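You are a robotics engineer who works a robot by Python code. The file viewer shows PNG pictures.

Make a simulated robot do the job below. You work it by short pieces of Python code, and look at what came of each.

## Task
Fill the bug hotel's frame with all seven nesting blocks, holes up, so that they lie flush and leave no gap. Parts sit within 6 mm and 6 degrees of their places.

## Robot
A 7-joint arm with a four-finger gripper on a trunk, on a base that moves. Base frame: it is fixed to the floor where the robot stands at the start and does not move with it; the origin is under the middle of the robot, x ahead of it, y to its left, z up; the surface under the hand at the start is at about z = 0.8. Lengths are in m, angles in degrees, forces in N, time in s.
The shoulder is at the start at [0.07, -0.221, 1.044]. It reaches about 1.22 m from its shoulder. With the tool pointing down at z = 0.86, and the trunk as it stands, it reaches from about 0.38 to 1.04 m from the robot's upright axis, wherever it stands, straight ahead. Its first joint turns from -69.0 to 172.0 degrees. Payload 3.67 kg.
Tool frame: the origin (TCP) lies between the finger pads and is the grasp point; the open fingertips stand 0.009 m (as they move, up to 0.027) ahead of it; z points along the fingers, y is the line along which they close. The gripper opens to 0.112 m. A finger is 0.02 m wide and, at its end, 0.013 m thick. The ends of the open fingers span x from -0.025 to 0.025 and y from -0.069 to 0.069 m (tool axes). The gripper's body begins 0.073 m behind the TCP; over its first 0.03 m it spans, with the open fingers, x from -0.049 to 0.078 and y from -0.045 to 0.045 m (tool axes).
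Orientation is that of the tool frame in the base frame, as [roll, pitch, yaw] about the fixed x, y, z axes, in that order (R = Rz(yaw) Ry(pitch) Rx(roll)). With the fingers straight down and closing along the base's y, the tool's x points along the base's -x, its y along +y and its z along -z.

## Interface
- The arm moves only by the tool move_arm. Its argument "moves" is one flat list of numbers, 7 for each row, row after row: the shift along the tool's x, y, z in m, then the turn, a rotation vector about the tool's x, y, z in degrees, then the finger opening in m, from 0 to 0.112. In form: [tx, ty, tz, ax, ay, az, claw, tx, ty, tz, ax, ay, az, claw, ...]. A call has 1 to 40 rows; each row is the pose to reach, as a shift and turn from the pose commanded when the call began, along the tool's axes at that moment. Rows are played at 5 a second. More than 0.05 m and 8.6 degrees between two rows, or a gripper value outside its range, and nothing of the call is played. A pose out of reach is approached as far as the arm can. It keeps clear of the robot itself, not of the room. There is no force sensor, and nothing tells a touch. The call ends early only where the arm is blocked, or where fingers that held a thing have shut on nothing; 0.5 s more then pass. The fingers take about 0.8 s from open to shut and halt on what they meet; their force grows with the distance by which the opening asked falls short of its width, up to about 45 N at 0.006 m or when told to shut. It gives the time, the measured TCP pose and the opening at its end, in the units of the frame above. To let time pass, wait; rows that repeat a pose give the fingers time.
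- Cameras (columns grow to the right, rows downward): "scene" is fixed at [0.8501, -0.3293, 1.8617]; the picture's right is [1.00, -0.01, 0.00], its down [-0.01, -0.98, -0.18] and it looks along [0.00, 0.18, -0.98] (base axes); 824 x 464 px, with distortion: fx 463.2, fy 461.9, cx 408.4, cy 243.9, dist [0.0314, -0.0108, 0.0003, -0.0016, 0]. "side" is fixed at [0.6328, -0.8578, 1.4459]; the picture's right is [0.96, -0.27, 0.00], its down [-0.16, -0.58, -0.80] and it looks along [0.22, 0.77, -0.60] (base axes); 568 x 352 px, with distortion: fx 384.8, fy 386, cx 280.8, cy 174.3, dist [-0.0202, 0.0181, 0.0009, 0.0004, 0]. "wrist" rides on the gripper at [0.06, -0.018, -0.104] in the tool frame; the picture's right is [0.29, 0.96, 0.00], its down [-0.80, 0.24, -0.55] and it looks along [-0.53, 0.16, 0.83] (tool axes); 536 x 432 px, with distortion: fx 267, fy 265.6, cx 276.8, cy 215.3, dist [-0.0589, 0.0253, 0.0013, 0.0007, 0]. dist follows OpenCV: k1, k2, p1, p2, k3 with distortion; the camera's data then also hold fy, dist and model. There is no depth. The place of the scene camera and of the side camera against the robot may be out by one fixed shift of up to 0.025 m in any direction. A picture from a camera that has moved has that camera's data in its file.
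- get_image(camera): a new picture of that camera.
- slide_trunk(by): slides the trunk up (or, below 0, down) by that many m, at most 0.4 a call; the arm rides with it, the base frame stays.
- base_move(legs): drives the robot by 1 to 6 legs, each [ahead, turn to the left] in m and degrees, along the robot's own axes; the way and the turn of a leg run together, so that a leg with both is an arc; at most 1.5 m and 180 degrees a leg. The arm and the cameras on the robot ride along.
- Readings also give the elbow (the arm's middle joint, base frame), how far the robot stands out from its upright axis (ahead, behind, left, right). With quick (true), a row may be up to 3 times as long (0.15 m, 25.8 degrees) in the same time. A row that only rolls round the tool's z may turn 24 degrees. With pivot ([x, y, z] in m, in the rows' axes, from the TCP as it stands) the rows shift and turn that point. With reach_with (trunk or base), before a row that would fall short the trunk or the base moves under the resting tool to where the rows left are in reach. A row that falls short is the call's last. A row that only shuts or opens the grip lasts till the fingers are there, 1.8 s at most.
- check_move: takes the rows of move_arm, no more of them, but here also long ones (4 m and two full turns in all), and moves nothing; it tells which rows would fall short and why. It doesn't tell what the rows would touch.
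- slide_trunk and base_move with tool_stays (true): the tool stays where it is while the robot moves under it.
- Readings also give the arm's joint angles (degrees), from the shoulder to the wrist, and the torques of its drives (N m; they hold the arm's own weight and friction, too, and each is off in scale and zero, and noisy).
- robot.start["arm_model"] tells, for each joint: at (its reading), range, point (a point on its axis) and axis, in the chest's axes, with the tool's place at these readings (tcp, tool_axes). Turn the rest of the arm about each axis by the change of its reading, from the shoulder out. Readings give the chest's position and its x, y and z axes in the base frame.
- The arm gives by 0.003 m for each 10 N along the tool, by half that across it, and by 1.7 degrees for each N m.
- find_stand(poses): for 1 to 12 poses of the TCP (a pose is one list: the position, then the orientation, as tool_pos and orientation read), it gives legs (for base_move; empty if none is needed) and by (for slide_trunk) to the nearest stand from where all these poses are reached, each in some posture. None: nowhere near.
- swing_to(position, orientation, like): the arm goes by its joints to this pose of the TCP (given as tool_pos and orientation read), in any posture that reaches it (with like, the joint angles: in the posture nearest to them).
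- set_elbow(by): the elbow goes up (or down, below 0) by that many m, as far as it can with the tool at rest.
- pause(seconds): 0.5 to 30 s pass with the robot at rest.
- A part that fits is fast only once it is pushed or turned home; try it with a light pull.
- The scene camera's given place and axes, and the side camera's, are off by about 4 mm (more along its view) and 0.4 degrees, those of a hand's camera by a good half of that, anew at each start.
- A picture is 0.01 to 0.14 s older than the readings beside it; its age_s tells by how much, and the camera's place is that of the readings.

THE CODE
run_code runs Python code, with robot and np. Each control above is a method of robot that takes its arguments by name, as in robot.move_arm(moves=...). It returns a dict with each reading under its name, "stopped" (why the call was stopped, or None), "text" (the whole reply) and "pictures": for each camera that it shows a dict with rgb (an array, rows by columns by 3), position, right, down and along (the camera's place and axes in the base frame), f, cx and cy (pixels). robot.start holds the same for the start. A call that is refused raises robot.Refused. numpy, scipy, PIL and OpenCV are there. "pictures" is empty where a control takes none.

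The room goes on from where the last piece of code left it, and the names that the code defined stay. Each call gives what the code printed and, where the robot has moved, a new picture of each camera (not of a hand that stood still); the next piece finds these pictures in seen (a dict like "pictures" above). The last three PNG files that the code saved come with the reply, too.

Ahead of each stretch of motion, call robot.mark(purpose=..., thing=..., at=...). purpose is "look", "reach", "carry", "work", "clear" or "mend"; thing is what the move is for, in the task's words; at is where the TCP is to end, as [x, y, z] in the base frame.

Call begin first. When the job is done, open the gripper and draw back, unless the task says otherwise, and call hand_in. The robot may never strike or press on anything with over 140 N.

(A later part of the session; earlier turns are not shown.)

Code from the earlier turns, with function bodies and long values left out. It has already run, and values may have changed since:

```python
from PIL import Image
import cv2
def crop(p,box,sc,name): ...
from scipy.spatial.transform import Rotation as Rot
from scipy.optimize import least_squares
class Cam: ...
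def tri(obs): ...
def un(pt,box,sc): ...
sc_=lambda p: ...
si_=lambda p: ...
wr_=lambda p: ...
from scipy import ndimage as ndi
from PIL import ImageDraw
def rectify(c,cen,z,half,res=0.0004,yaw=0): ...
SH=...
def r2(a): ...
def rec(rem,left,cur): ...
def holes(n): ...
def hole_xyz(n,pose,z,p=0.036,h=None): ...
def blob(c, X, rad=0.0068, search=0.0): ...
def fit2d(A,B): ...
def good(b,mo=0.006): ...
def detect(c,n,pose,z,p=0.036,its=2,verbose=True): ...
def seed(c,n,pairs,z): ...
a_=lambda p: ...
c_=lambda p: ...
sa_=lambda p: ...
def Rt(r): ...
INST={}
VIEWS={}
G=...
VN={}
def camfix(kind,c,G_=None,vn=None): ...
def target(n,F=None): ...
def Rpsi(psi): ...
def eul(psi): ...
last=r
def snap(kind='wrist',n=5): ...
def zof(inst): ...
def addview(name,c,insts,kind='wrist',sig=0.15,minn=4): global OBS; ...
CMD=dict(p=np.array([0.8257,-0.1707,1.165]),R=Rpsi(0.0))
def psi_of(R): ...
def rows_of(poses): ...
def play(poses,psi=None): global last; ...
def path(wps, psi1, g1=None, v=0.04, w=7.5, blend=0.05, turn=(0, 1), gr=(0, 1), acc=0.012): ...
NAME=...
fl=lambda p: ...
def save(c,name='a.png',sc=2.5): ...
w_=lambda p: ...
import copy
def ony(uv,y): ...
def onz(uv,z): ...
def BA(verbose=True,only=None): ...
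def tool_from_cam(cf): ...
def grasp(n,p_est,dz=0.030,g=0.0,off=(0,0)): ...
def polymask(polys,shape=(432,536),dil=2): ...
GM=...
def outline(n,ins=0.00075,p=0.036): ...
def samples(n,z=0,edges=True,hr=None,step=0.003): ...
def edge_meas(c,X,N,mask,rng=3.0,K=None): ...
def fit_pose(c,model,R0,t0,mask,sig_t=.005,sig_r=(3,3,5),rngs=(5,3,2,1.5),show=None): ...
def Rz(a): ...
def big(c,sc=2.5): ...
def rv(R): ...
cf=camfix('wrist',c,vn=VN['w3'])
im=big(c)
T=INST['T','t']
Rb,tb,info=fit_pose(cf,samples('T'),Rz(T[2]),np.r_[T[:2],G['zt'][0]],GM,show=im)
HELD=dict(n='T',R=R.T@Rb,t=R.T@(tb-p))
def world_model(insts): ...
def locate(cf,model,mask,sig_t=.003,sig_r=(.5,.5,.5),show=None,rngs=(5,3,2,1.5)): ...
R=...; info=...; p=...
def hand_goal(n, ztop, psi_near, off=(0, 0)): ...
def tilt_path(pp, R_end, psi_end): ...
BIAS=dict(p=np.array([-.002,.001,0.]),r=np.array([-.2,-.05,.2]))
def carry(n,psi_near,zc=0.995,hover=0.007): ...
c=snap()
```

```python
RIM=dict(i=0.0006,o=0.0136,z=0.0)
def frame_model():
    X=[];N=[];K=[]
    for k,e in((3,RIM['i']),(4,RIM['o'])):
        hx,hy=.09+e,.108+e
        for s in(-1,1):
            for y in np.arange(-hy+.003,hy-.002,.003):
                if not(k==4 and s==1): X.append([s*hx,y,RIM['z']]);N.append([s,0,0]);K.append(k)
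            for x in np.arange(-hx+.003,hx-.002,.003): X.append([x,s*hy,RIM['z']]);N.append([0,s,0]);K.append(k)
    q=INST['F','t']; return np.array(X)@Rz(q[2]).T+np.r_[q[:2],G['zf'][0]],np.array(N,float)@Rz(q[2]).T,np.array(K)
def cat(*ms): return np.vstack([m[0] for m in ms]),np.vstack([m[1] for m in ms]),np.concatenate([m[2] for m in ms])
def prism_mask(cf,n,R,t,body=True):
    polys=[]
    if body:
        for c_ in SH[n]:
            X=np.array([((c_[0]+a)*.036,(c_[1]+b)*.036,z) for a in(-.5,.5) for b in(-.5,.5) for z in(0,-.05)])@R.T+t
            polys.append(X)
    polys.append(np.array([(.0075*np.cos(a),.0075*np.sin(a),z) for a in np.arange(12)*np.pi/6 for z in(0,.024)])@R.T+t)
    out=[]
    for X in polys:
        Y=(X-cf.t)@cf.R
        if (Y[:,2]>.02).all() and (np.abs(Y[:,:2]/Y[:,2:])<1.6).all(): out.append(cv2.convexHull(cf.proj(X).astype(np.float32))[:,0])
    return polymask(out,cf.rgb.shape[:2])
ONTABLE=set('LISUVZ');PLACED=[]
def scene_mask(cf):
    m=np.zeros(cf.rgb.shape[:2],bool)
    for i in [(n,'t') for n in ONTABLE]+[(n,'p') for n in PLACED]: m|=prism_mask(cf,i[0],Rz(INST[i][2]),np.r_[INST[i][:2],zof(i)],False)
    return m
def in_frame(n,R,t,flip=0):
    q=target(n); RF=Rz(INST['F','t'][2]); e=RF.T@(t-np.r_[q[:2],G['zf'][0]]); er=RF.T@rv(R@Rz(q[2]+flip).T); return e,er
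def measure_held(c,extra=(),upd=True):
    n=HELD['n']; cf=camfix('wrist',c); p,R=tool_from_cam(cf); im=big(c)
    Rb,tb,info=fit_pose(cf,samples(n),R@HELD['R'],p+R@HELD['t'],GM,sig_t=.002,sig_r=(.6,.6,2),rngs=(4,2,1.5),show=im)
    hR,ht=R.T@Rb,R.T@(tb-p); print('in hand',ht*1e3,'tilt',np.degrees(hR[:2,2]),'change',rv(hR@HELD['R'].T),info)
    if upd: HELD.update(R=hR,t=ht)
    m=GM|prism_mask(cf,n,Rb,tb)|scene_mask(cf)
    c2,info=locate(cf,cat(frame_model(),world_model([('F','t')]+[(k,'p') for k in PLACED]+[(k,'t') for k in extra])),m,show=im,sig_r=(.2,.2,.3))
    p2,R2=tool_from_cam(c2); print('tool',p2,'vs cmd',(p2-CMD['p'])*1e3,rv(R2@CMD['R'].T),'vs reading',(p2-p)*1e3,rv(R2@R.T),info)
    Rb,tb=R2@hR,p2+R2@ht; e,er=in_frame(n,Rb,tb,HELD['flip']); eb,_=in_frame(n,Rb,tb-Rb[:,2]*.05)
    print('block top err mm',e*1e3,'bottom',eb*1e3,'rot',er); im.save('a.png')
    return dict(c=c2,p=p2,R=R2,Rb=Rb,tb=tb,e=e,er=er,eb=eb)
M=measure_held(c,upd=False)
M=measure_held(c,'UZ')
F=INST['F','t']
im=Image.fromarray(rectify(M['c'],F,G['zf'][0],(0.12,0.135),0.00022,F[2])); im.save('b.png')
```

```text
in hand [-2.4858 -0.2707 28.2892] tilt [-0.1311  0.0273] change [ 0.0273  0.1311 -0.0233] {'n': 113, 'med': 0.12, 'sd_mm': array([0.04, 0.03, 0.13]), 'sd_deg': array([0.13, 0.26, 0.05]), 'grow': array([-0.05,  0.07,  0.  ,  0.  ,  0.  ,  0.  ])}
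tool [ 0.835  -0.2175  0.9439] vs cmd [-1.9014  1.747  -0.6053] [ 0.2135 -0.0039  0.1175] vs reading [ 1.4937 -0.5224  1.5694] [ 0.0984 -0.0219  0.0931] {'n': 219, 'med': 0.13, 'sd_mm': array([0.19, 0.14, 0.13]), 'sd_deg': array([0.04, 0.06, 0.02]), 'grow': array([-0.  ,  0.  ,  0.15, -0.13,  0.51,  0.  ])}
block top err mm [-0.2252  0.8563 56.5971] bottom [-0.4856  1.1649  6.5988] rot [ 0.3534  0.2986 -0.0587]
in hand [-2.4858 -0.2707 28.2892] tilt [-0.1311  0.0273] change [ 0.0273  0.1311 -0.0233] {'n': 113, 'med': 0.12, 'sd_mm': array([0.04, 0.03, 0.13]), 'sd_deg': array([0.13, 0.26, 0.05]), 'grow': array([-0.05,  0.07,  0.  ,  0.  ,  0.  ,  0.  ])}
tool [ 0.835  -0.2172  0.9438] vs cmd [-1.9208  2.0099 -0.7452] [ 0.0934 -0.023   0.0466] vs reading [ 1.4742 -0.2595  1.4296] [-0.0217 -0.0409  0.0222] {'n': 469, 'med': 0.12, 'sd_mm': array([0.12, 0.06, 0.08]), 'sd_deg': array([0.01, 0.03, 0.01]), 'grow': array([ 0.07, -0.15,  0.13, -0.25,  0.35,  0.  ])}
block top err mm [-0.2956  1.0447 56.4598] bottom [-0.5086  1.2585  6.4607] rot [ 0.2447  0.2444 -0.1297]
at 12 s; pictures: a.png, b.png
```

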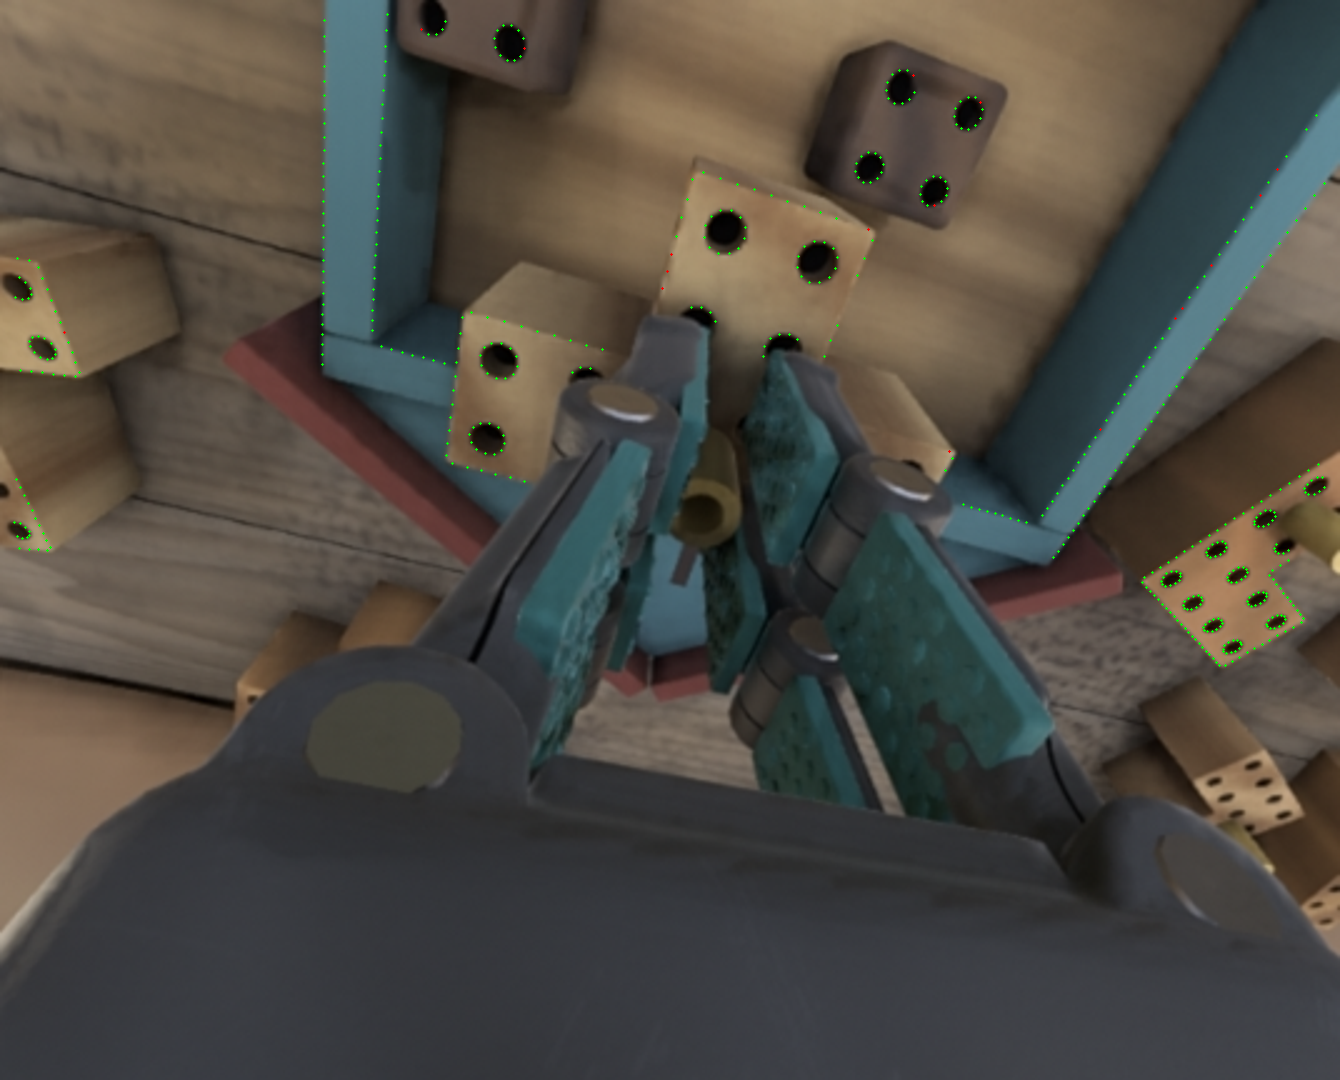

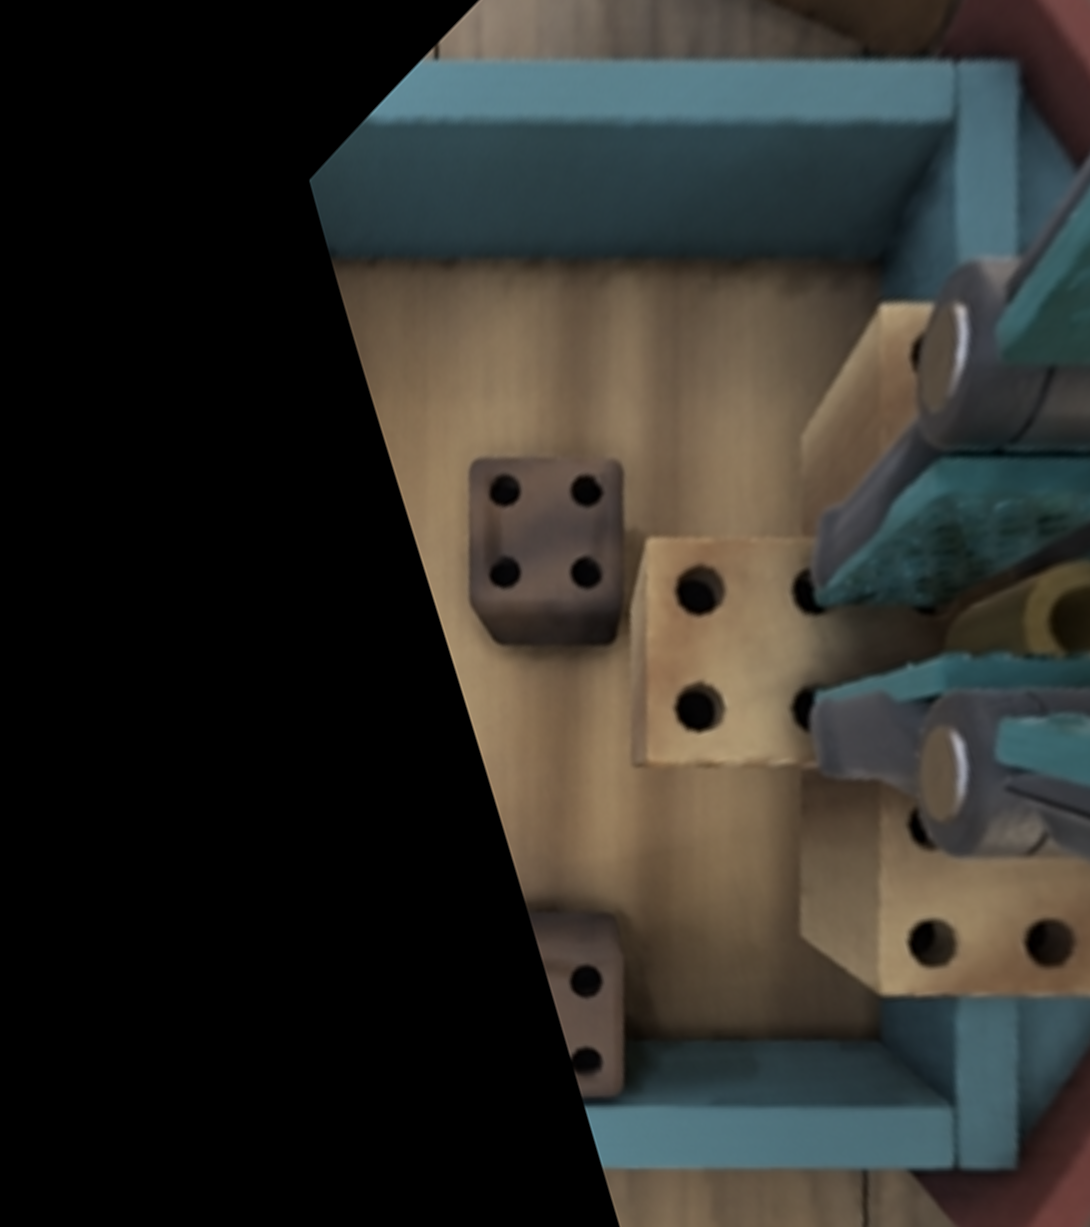

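```python
RIM.update(i=0.0004,o=0.014)
def lower(M,z_end,off=(0,0),rot=(0,0,1),gain=1,v=0.012,lead=True):
    RF=Rz(INST['F','t'][2]); e=(M['e']+M['eb'])/2 if M['e'][2]<.04 else (M['e']+3*M['eb'])/4
    dxy=RF@np.r_[gain*(np.array(off)-e[:2]),0]; dr=RF@(-M['er']*np.array(rot)); dR=Rot.from_rotvec(dr,degrees=True).as_matrix()
    piv=(M['tb']-[0,0,.03])-M['p']; q=CMD['p']+dxy+piv-dR@piv; R=dR@CMD['R']; dz=z_end-M['e'][2]
    print('correct',(q-CMD['p'])*1e3,dr,'dz',dz*1e3)
    N=max(2,int(np.ceil(abs(dz)/v*1.5))); u=np.arange(1,N+1)/N; s=u*u*(3-2*u)
    robot.mark(purpose='carry',thing=NAME[HELD['n']],at=fl(q+[0,0,dz]))
    return play([(q+[0,0,dz*x],R,CMD['g']) for x in s],CMD['psi']+dr[2])
lower(M,0.008,off=(-.0003,0),rot=(.6,.6,1))
c=snap(); M=measure_held(c,'UZ')
```

```text
correct [-0.3105 -1.0149 -0.007 ] [-0.1838 -0.0963  0.1297] dz -48.45979421315483
stopped None pos [0.8355, -0.22, 0.8967] err mm [-1.1389  0.2587  0.6694] rot err [-0.0162  0.0464 -0.1133] gap 0.0136
 q [132.0, 47.5, 47.1, 119.7, 110.0, 69.5, -104.4] tau [38.53, -11.21, 16.2, -6.16, 0.24, 0.35, 0.14] chest [0.2034, -0.0006, 1.0448]
in hand [-2.3697 -0.2498 28.4313] tilt [-0.4577  0.176 ] change [ 0.1485  0.3267 -0.0488] {'n': 123, 'med': 0.16, 'sd_mm': array([0.05, 0.03, 0.13]), 'sd_deg': array([0.13, 0.25, 0.05]), 'grow': array([-0.05,  0.09,  0.  ,  0.  ,  0.  ,  0.  ])}
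tool [ 0.8353 -0.2192  0.8956] vs cmd [-1.3461  1.0771 -0.4658] [-0.0326  0.1459 -0.0524] vs reading [0.2339 0.521  0.1343] [0.0698 0.0344 0.0507] {'n': 248, 'med': 0.13, 'sd_mm': array([0.13, 0.13, 0.09]), 'sd_deg': array([0.04, 0.06, 0.01]), 'grow': array([-0.02, -0.13,  0.22, -0.22, -0.32,  0.  ])}
block top err mm [ 0.4316 -0.8706  8.1327] bottom [ -0.0466  -1.0635 -41.8646] rot [-0.2213  0.5478 -0.0506]
at 14 s; pictures: scene, wrist, side, a.png
```

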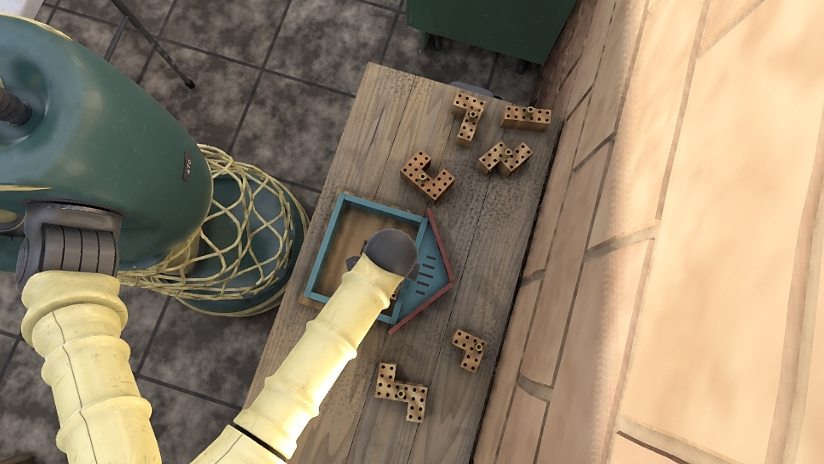

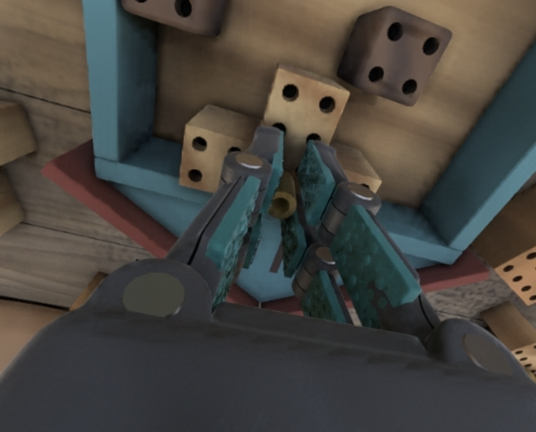

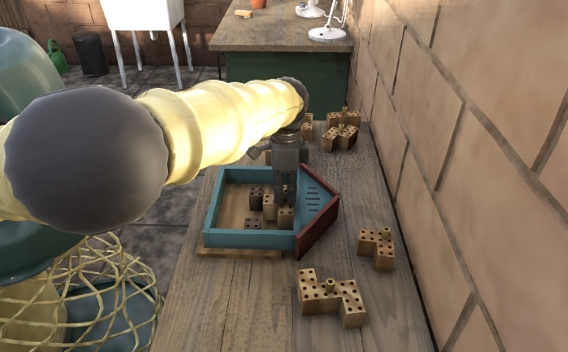

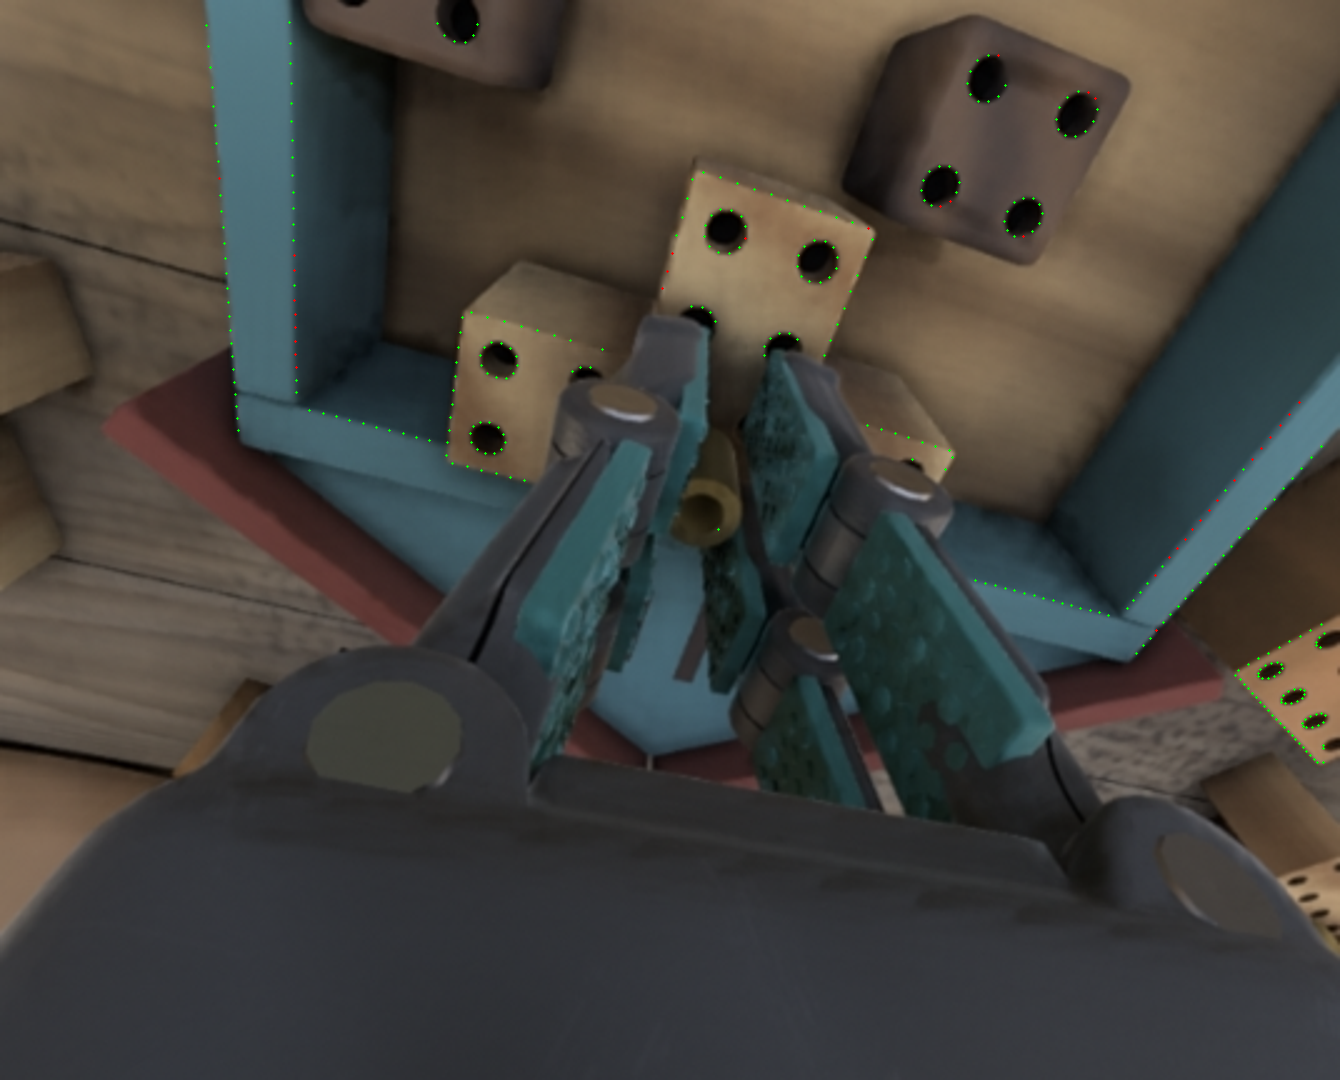

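```python
RIM['z']=-0.0004
lower(M,-0.0009,off=(0.0002,0),rot=(0,0,0),gain=0.9,v=0.005)
c=snap(); M=measure_held(c,'U')
```

```text
correct [0.2655 0.8289 0.    ] [0. 0. 0.] dz -9.032738125562586
stopped None pos [0.8367, -0.218, 0.8873] err mm [-0.2044  1.4298  0.3022] rot err [-0.0162  0.0464 -0.1133] gap 0.0136
 q [131.3, 47.3, 46.8, 119.7, 109.4, 68.8, -104.1] tau [39.99, -12.07, 17.24, -6.33, 0.08, 0.16, 0.19] chest [0.2033, -0.0005, 1.0449]
in hand [-2.3398 -0.2629 28.4664] tilt [-0.6101  0.2028] change [0.0269 0.1523 0.0132] {'n': 122, 'med': 0.15, 'sd_mm': array([0.05, 0.03, 0.13]), 'sd_deg': array([0.13, 0.25, 0.05]), 'grow': array([-0.04,  0.08,  0.  ,  0.  ,  0.  ,  0.  ])}
tool [ 0.836  -0.2183  0.8871] vs cmd [-0.8985  1.1735  0.1016] [-0.0958  0.1384 -0.0566] vs reading [ 0.2474  0.208  -1.2131] [ 0.0469 -0.0821  0.1279] {'n': 207, 'med': 0.1, 'sd_mm': array([0.12, 0.11, 0.08]), 'sd_deg': array([0.04, 0.05, 0.01]), 'grow': array([-0.  , -0.1 ,  0.25,  0.02,  0.13,  0.  ])}
block top err mm [ 0.8199  0.1828 -0.3664] bottom [  0.2314  -0.0841 -50.3622] rot [-0.3062  0.6742 -0.0683]
at 15 s; pictures: scene, wrist, side, a.png
```

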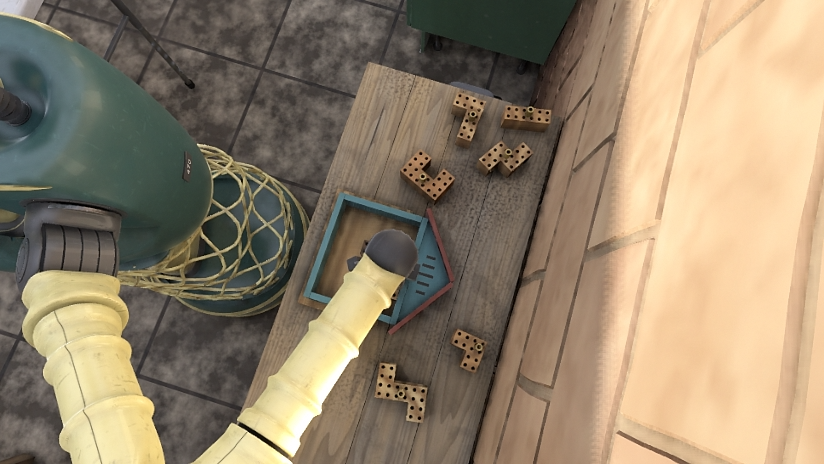

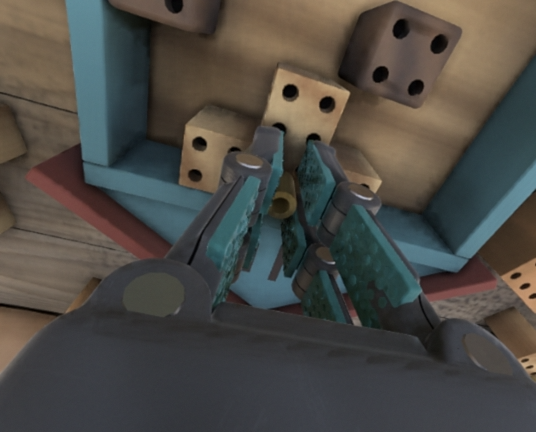

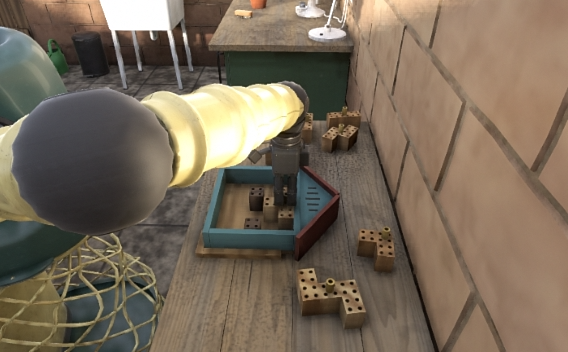

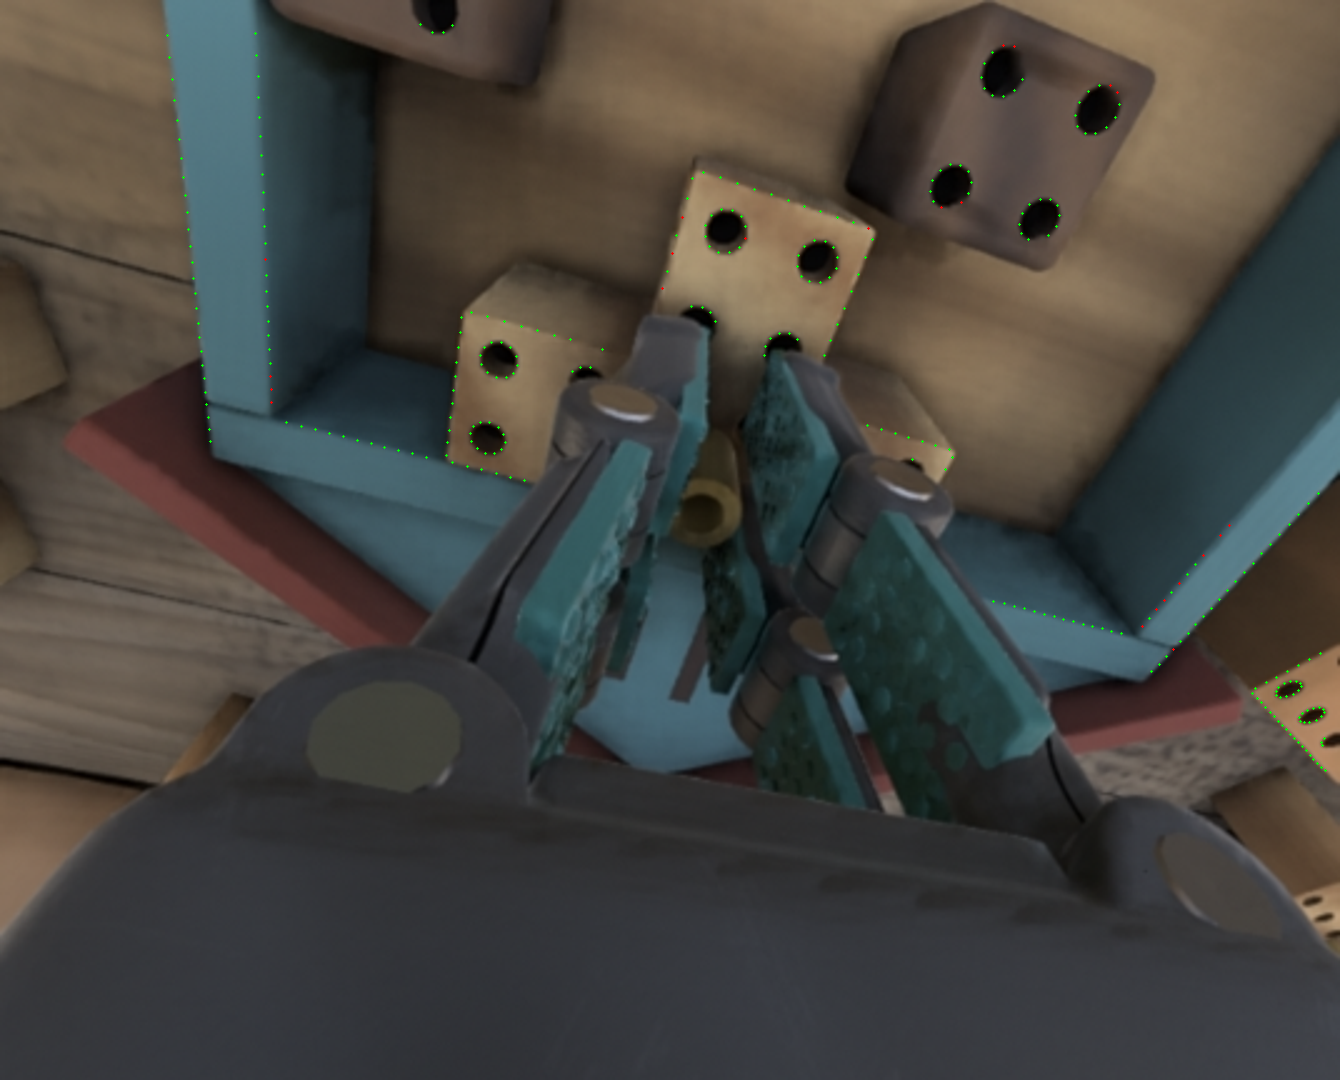

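```python
BIAS.update(p=np.array([-.002,.0012,0.]),r=np.array([0,0,.1]))
def release_and_reach(n,psi,zc=0.945):
    h=HELD['n']; a=CMD['p'].copy()
    pg=np.r_[INST[n,'t'][:2],G['zt'][0]+0.058]-BIAS['p']
    L=np.linalg.norm((pg-a)[:2])+zc-a[2]+zc-pg[2]-.025
    g=CMD['g']; CMD['g']=0.034
    pp=path([[a[0],a[1],zc],[pg[0],pg[1],zc],pg],psi,blend=[(0.03,0.04),(0.04,0.024)],turn=(0.03/L,1-0.012/L)); CMD['g']=g
    pp=tilt_path(pp,Rpsi(psi),psi)
    ck=robot.check_move(moves=rows_of(pp))['text']; print(len(pp),ck)
    if 'every row' not in ck: return
    robot.mark(purpose='clear',thing=NAME[h],at=fl(a))
    play([(a,CMD['R'],0.034)])
    if last['finger_gap']<0.028: print('fingers not open'); return
    PLACED.append(h); INST[h,'p']=target(h); HELD['n']=None
    global CREL; CREL=snap()
    robot.mark(purpose='reach',thing=NAME[n],at=fl(pg-[0,0,.028]))
    return play(pp,psi)
release_and_reach('U',-42)
c=snap(); save(c); save(CREL,'b.png')
```

```text
12 every row is in reach
stopped None pos [0.8369, -0.2175, 0.887] err mm [-0.0044  1.9298  0.0022] rot err [ 0.0136  0.1419 -0.1133] gap 0.0334
 q [131.2, 47.2, 46.8, 119.7, 109.4, 68.8, -104.1] tau [38.08, -11.18, 16.93, -6.21, 0.33, 0.26, 0.14] chest [0.2033, -0.0006, 1.0448]
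stopped None pos [0.8985, -0.0001, 0.9038] err mm [ 0.0603  2.3582 -2.8622] rot err [ 0.1338  0.1486 -0.    ] gap 0.0334
 q [127.0, 21.3, 52.4, 105.1, 121.2, 63.3, -73.4] tau [49.16, 3.34, 16.72, -9.31, 0.49, 0.42, 0.3] chest [0.2035, -0.0004, 1.0449]
at 18 s; pictures: scene, wrist, side, a.png, b.png
```

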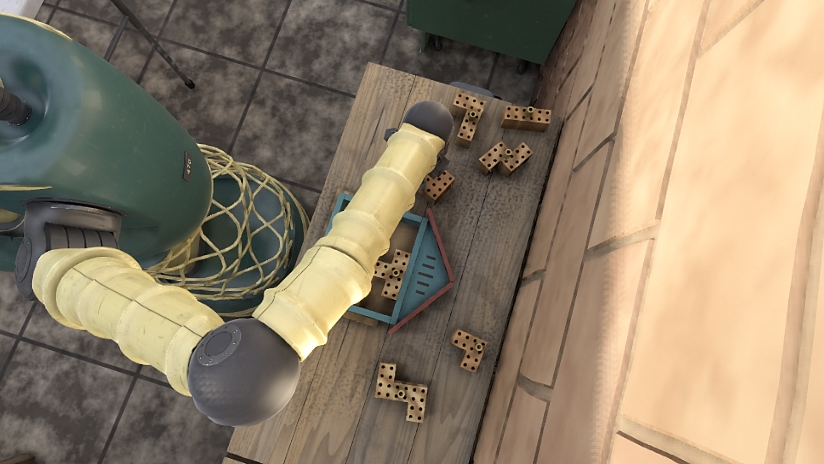

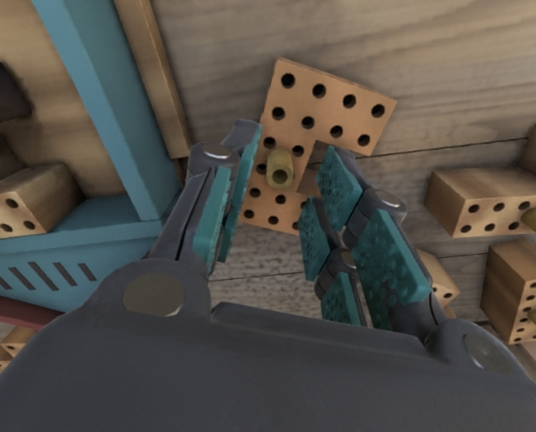

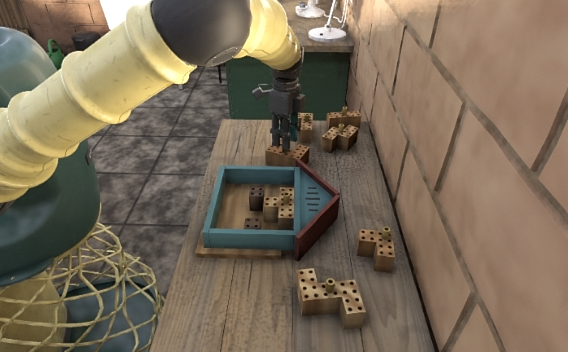

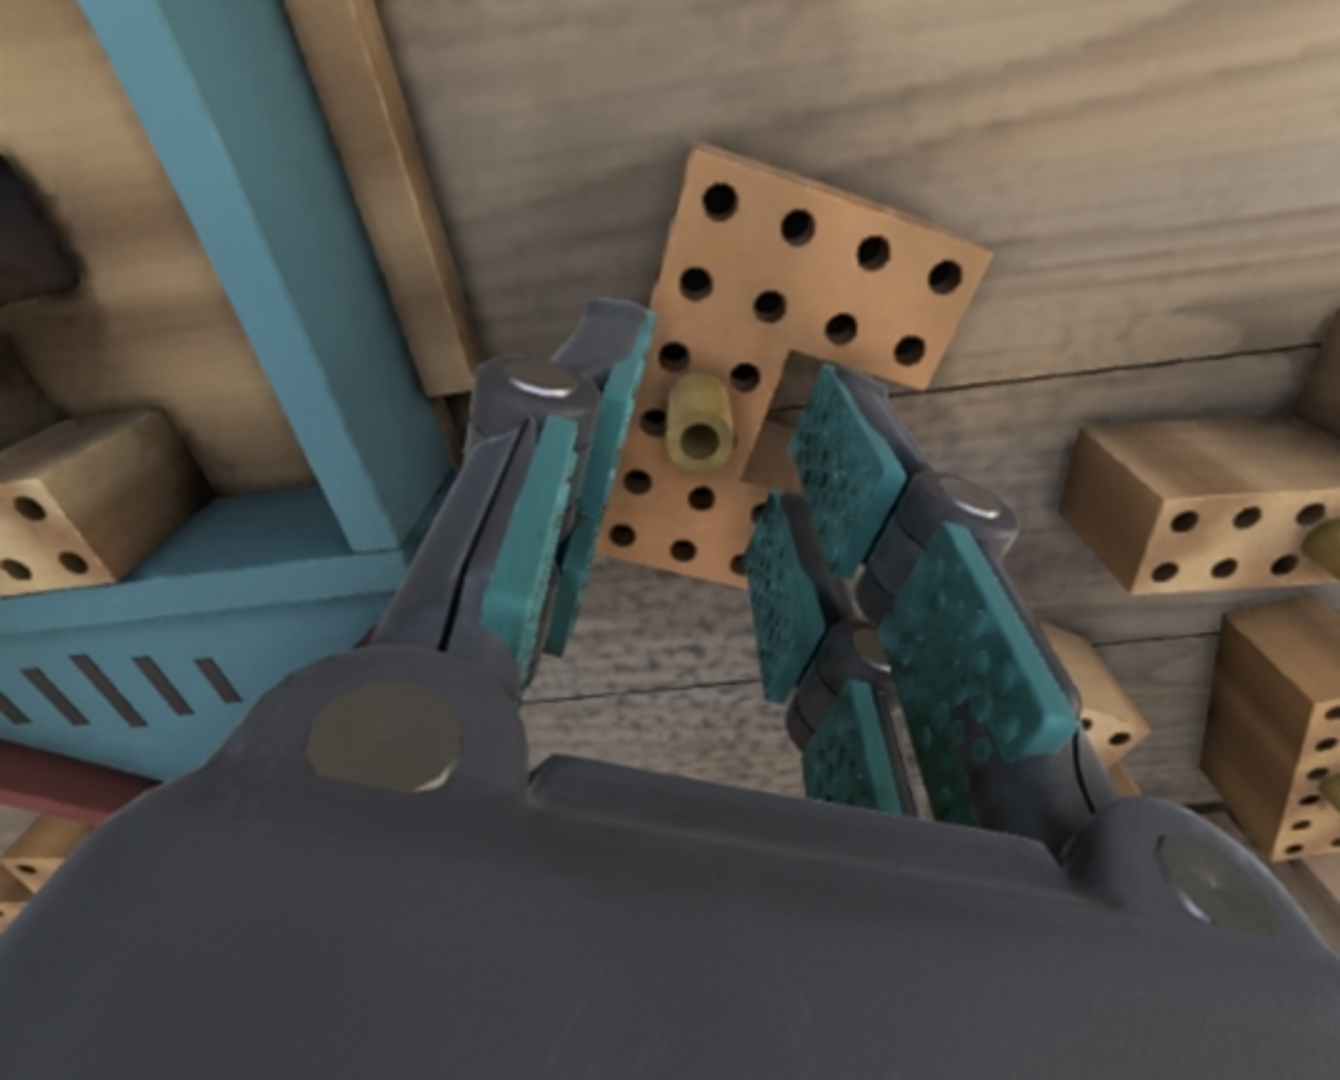

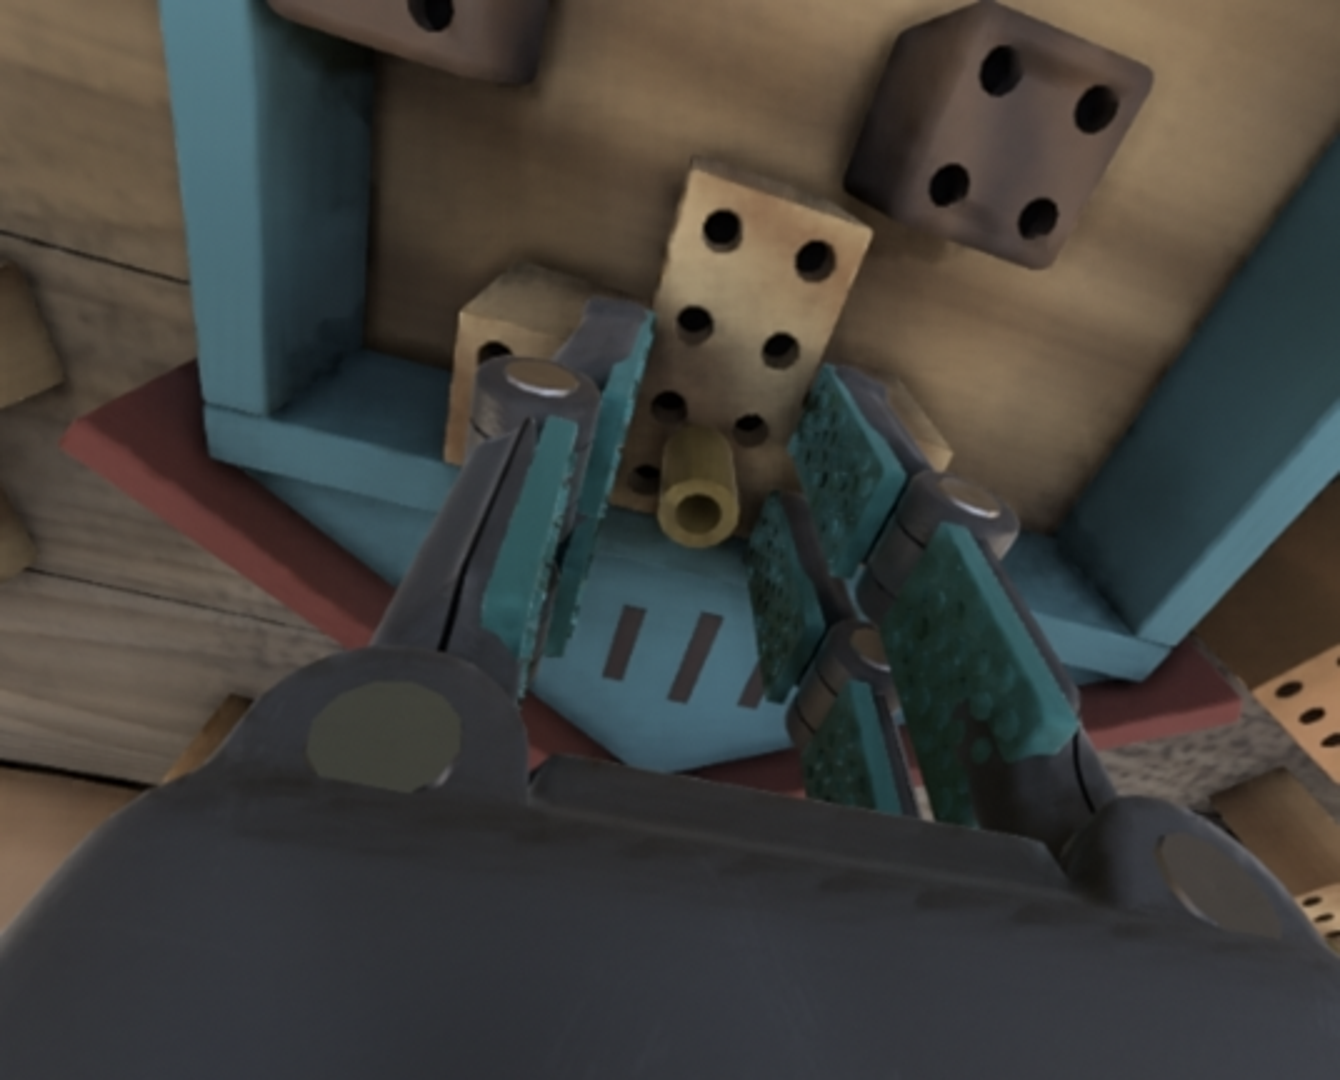

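```python
BODY=[(0,920),(100,825),(205,768),(270,680),(370,644),(460,660),(520,715),(530,770),(560,753),(1040,833),(1060,860),(1110,798),(1170,795),(1260,850),(1340,950),(1340,1080),(0,1080)]
GO=polymask([[w_(p) for p in q] for q in (
[(586,300),(600,294),(640,304),(658,315),(645,390),(605,510),(590,590),(562,658),(545,658),(522,705),(365,650),(430,520),(465,450),(474,372),(495,357),(550,356),(578,325)],
[(822,362),(850,368),(888,384),(895,415),(930,466),(985,480),(1018,515),(1015,555),(1005,568),(1080,700),(1115,820),(802,800),(802,750),(785,725),(786,703),(765,700),(744,565),(768,492),(800,494),(788,445)],BODY)])
def measure_placed(c,n,mask=None,extra=()):
    mask=GO if mask is None else mask
    cf=camfix('wrist',c); q=INST[n,'p']; sm=scene_mask(cf)
    own=prism_mask(cf,n,Rz(q[2]),np.r_[q[:2],G['zp'][0]])
    c2,info=locate(cf,cat(frame_model(),world_model([('F','t')]+[(k,'p') for k in PLACED if k!=n]+[(k,'t') for k in extra])),mask|sm|own,sig_r=(.2,.2,.3),rngs=(7,5,3,2,1.5))
    R,t,info2=fit_pose(c2,samples(n),Rz(q[2]),np.r_[q[:2],G['zp'][0]],mask|scene_mask(c2),sig_t=.002,sig_r=(.05,.05,2),rngs=(4,2,1.5))
    e,er=in_frame(n,R,t); print('placed',n,e*1e3,er,info['n'],info['med'],info2['n'],info2['med'])
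    INST[n,'p']=np.r_[t[:2],target(n)[2]+er[2]]
def measure_pick(c,n):
    cf=camfix('wrist',c); im=big(c); p0,R0=tool_from_cam(cf)
    c2,info=locate(cf,world_model([(n,'t')]),GO|scene_mask(cf),sig_r=(.12,.12,.5),show=im,rngs=(7,5,3,2,1.5)); im.save('a.png')
    p,R=tool_from_cam(c2); print('tool',p,'vs cmd',(p-CMD['p'])*1e3,rv(R@CMD['R'].T),'vs reading',(p-p0)*1e3,rv(R@R0.T),info)
    print('stub from tool',(np.r_[INST[n,'t'][:2],G['zt'][0]]-p)*1e3)
    return p,R,info
G['zp'][0]=G['zt'][0]+0.01
measure_placed(CREL,'T',extra='U')
p,R,info=measure_pick(c,'U')
```

```text
placed T [ 0.9384  0.1262 -0.3308] [-0.0116  0.0197 -0.1055] 206 0.11 131 0.16
tool [ 0.8964 -0.0004  0.9041] vs cmd [-2.0676  2.0104 -2.576 ] [ 0.1721 -0.3269  0.0139] vs reading [-1.9596  0.2345 -0.9621] [ 0.0227 -0.41    0.0484] {'n': 257, 'med': 0.09, 'sd_mm': array([0.38, 0.24, 0.21]), 'sd_deg': array([0.08, 0.14, 0.03]), 'grow': array([-0.04,  0.03,  0.  ,  0.  ,  0.  ,  0.  ])}
stub from tool [  0.0676  -0.8104 -55.424 ]
at 18 s; pictures: a.png
```

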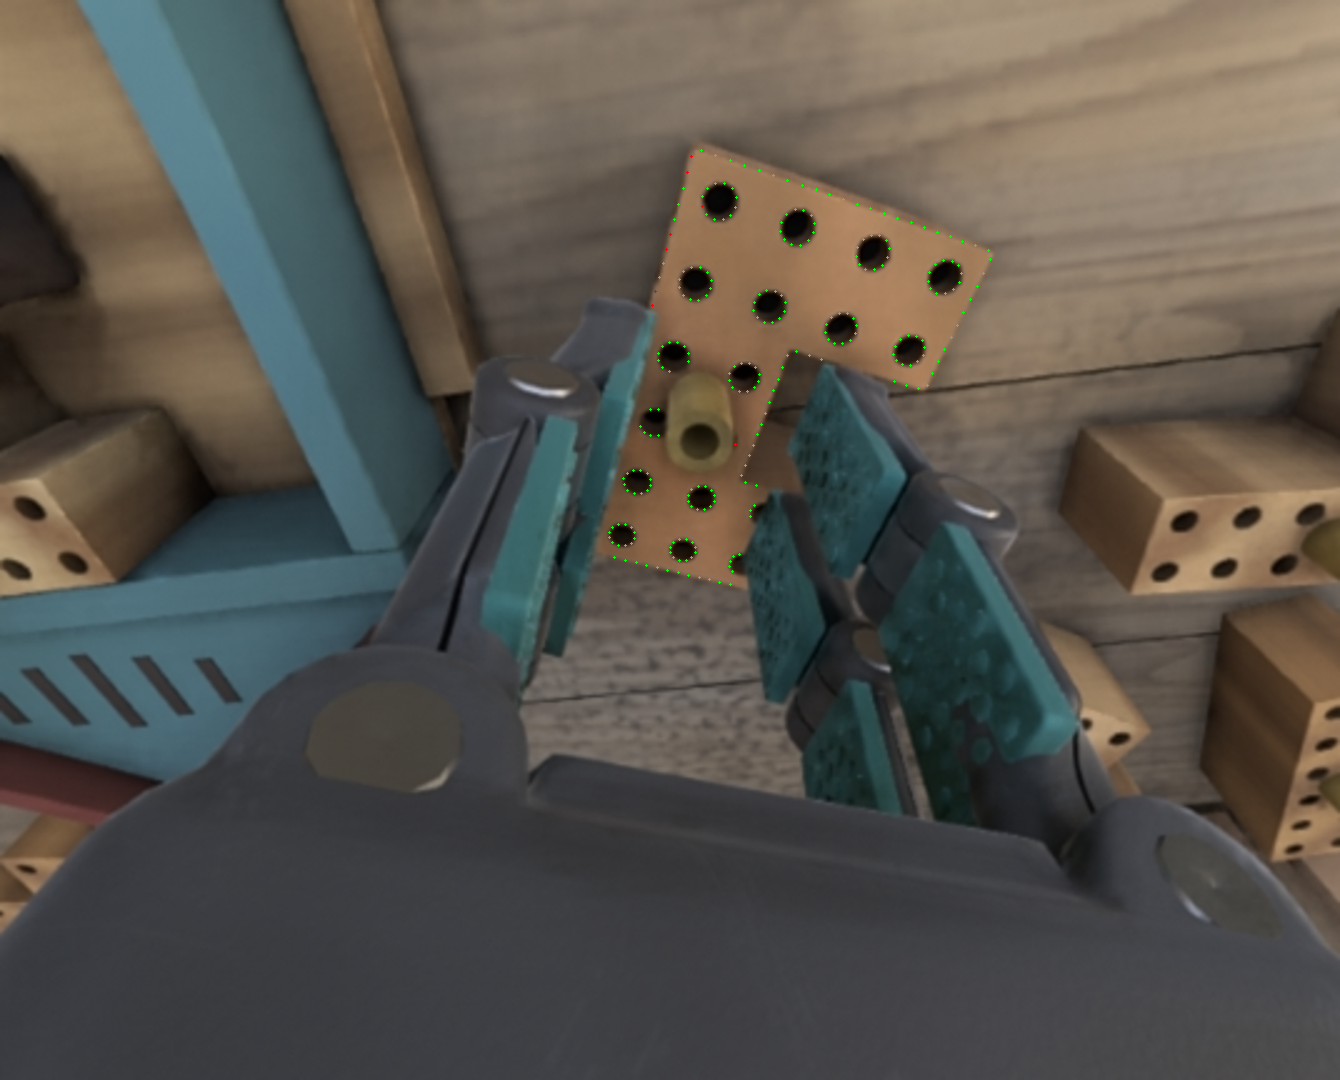

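```python
def measure_pick(c,n):
    cf=camfix('wrist',c); im=big(c); p0,R0=tool_from_cam(cf)
    c2,info=locate(cf,world_model([(n,'t')]),GO|scene_mask(cf),sig_r=(.01,.01,.5),show=im,rngs=(7,5,3,2,1.5)); im.save('a.png')
    p,R=tool_from_cam(c2); print('tool',p,'vs cmd',(p-CMD['p'])*1e3,rv(R@CMD['R'].T),'vs reading',(p-p0)*1e3,rv(R@R0.T),info)
    print('stub from tool',(np.r_[INST[n,'t'][:2],G['zt'][0]]-p)*1e3)
    return p,R,info
def grasp(n,p_est,dz=0.0295):
    tgt=np.r_[INST[n,'t'][:2],G['zt'][0]+dz]; d=tgt-p_est; q=CMD['p']+d
    print('shift',d*1e3); assert np.linalg.norm(d[:2])<.007 and -.04<d[2]<-.015
    robot.mark(purpose='reach',thing=NAME[n],at=fl(q))
    pp=[(q-[0,0,d[2]*(1-s)],CMD['R'],g) for s,g in((.2,.034),(.55,.034),(.87,.030),(1,.026))]+[(q,CMD['R'],0.0)]
    play(pp)
    c=snap(); cf=camfix('wrist',c); p,R=tool_from_cam(cf); im=big(c); q=INST[n,'t']
    Rb,tb,info=fit_pose(cf,samples(n),Rz(q[2]),p+R@[0,0,dz],GM,sig_t=.003,sig_r=(.3,.3,2),rngs=(7,5,3,2,1.5),show=im); im.save('a.png')
    HELD.update(n=n,R=R.T@Rb,t=R.T@(tb-p),flip=0); ONTABLE.discard(n)
    print('in hand',HELD['t']*1e3,'tilt',np.degrees(HELD['R'][:2,2]),'world rot',rv(Rb@Rz(q[2]).T),info)
p,R,info=measure_pick(c,'U')
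grasp('U',p)
```

```text
tool [ 0.8967 -0.0004  0.9043] vs cmd [-1.7185  2.0275 -2.3697] [0.148  0.0805 0.03  ] vs reading [-1.6104  0.2517 -0.7559] [-0.0013 -0.0026  0.0651] {'n': 256, 'med': 0.11, 'sd_mm': array([0.04, 0.04, 0.08]), 'sd_deg': array([0.01, 0.01, 0.03]), 'grow': array([-0.04,  0.03,  0.  ,  0.  ,  0.  ,  0.  ])}
stub from tool [ -0.2815  -0.8275 -55.6303]
shift [ -0.2815  -0.8275 -26.1303]
stopped None pos [0.8984, -0.0005, 0.8802] err mm [ 0.2418  2.7857 -0.3319] rot err [0.1337 0.1487 0.1   ] gap 0.0101
 q [125.6, 21.1, 51.6, 105.6, 119.6, 61.6, -72.6] tau [48.08, 1.92, 15.04, -9.42, 0.32, 0.15, 0.27] chest [0.2034, -0.0003, 1.0449]
in hand [ 0.3324 -0.1482 31.8405] tilt [-0.0132  0.5966] world rot [-0.3237  0.6692  0.2303] {'n': 152, 'med': 0.11, 'sd_mm': array([0.06, 0.03, 0.18]), 'sd_deg': array([0.12, 0.23, 0.04]), 'grow': array([-0.05,  0.09,  0.  ,  0.  ,  0.  ,  0.  ])}
at 20 s; pictures: scene, wrist, side, a.png
```

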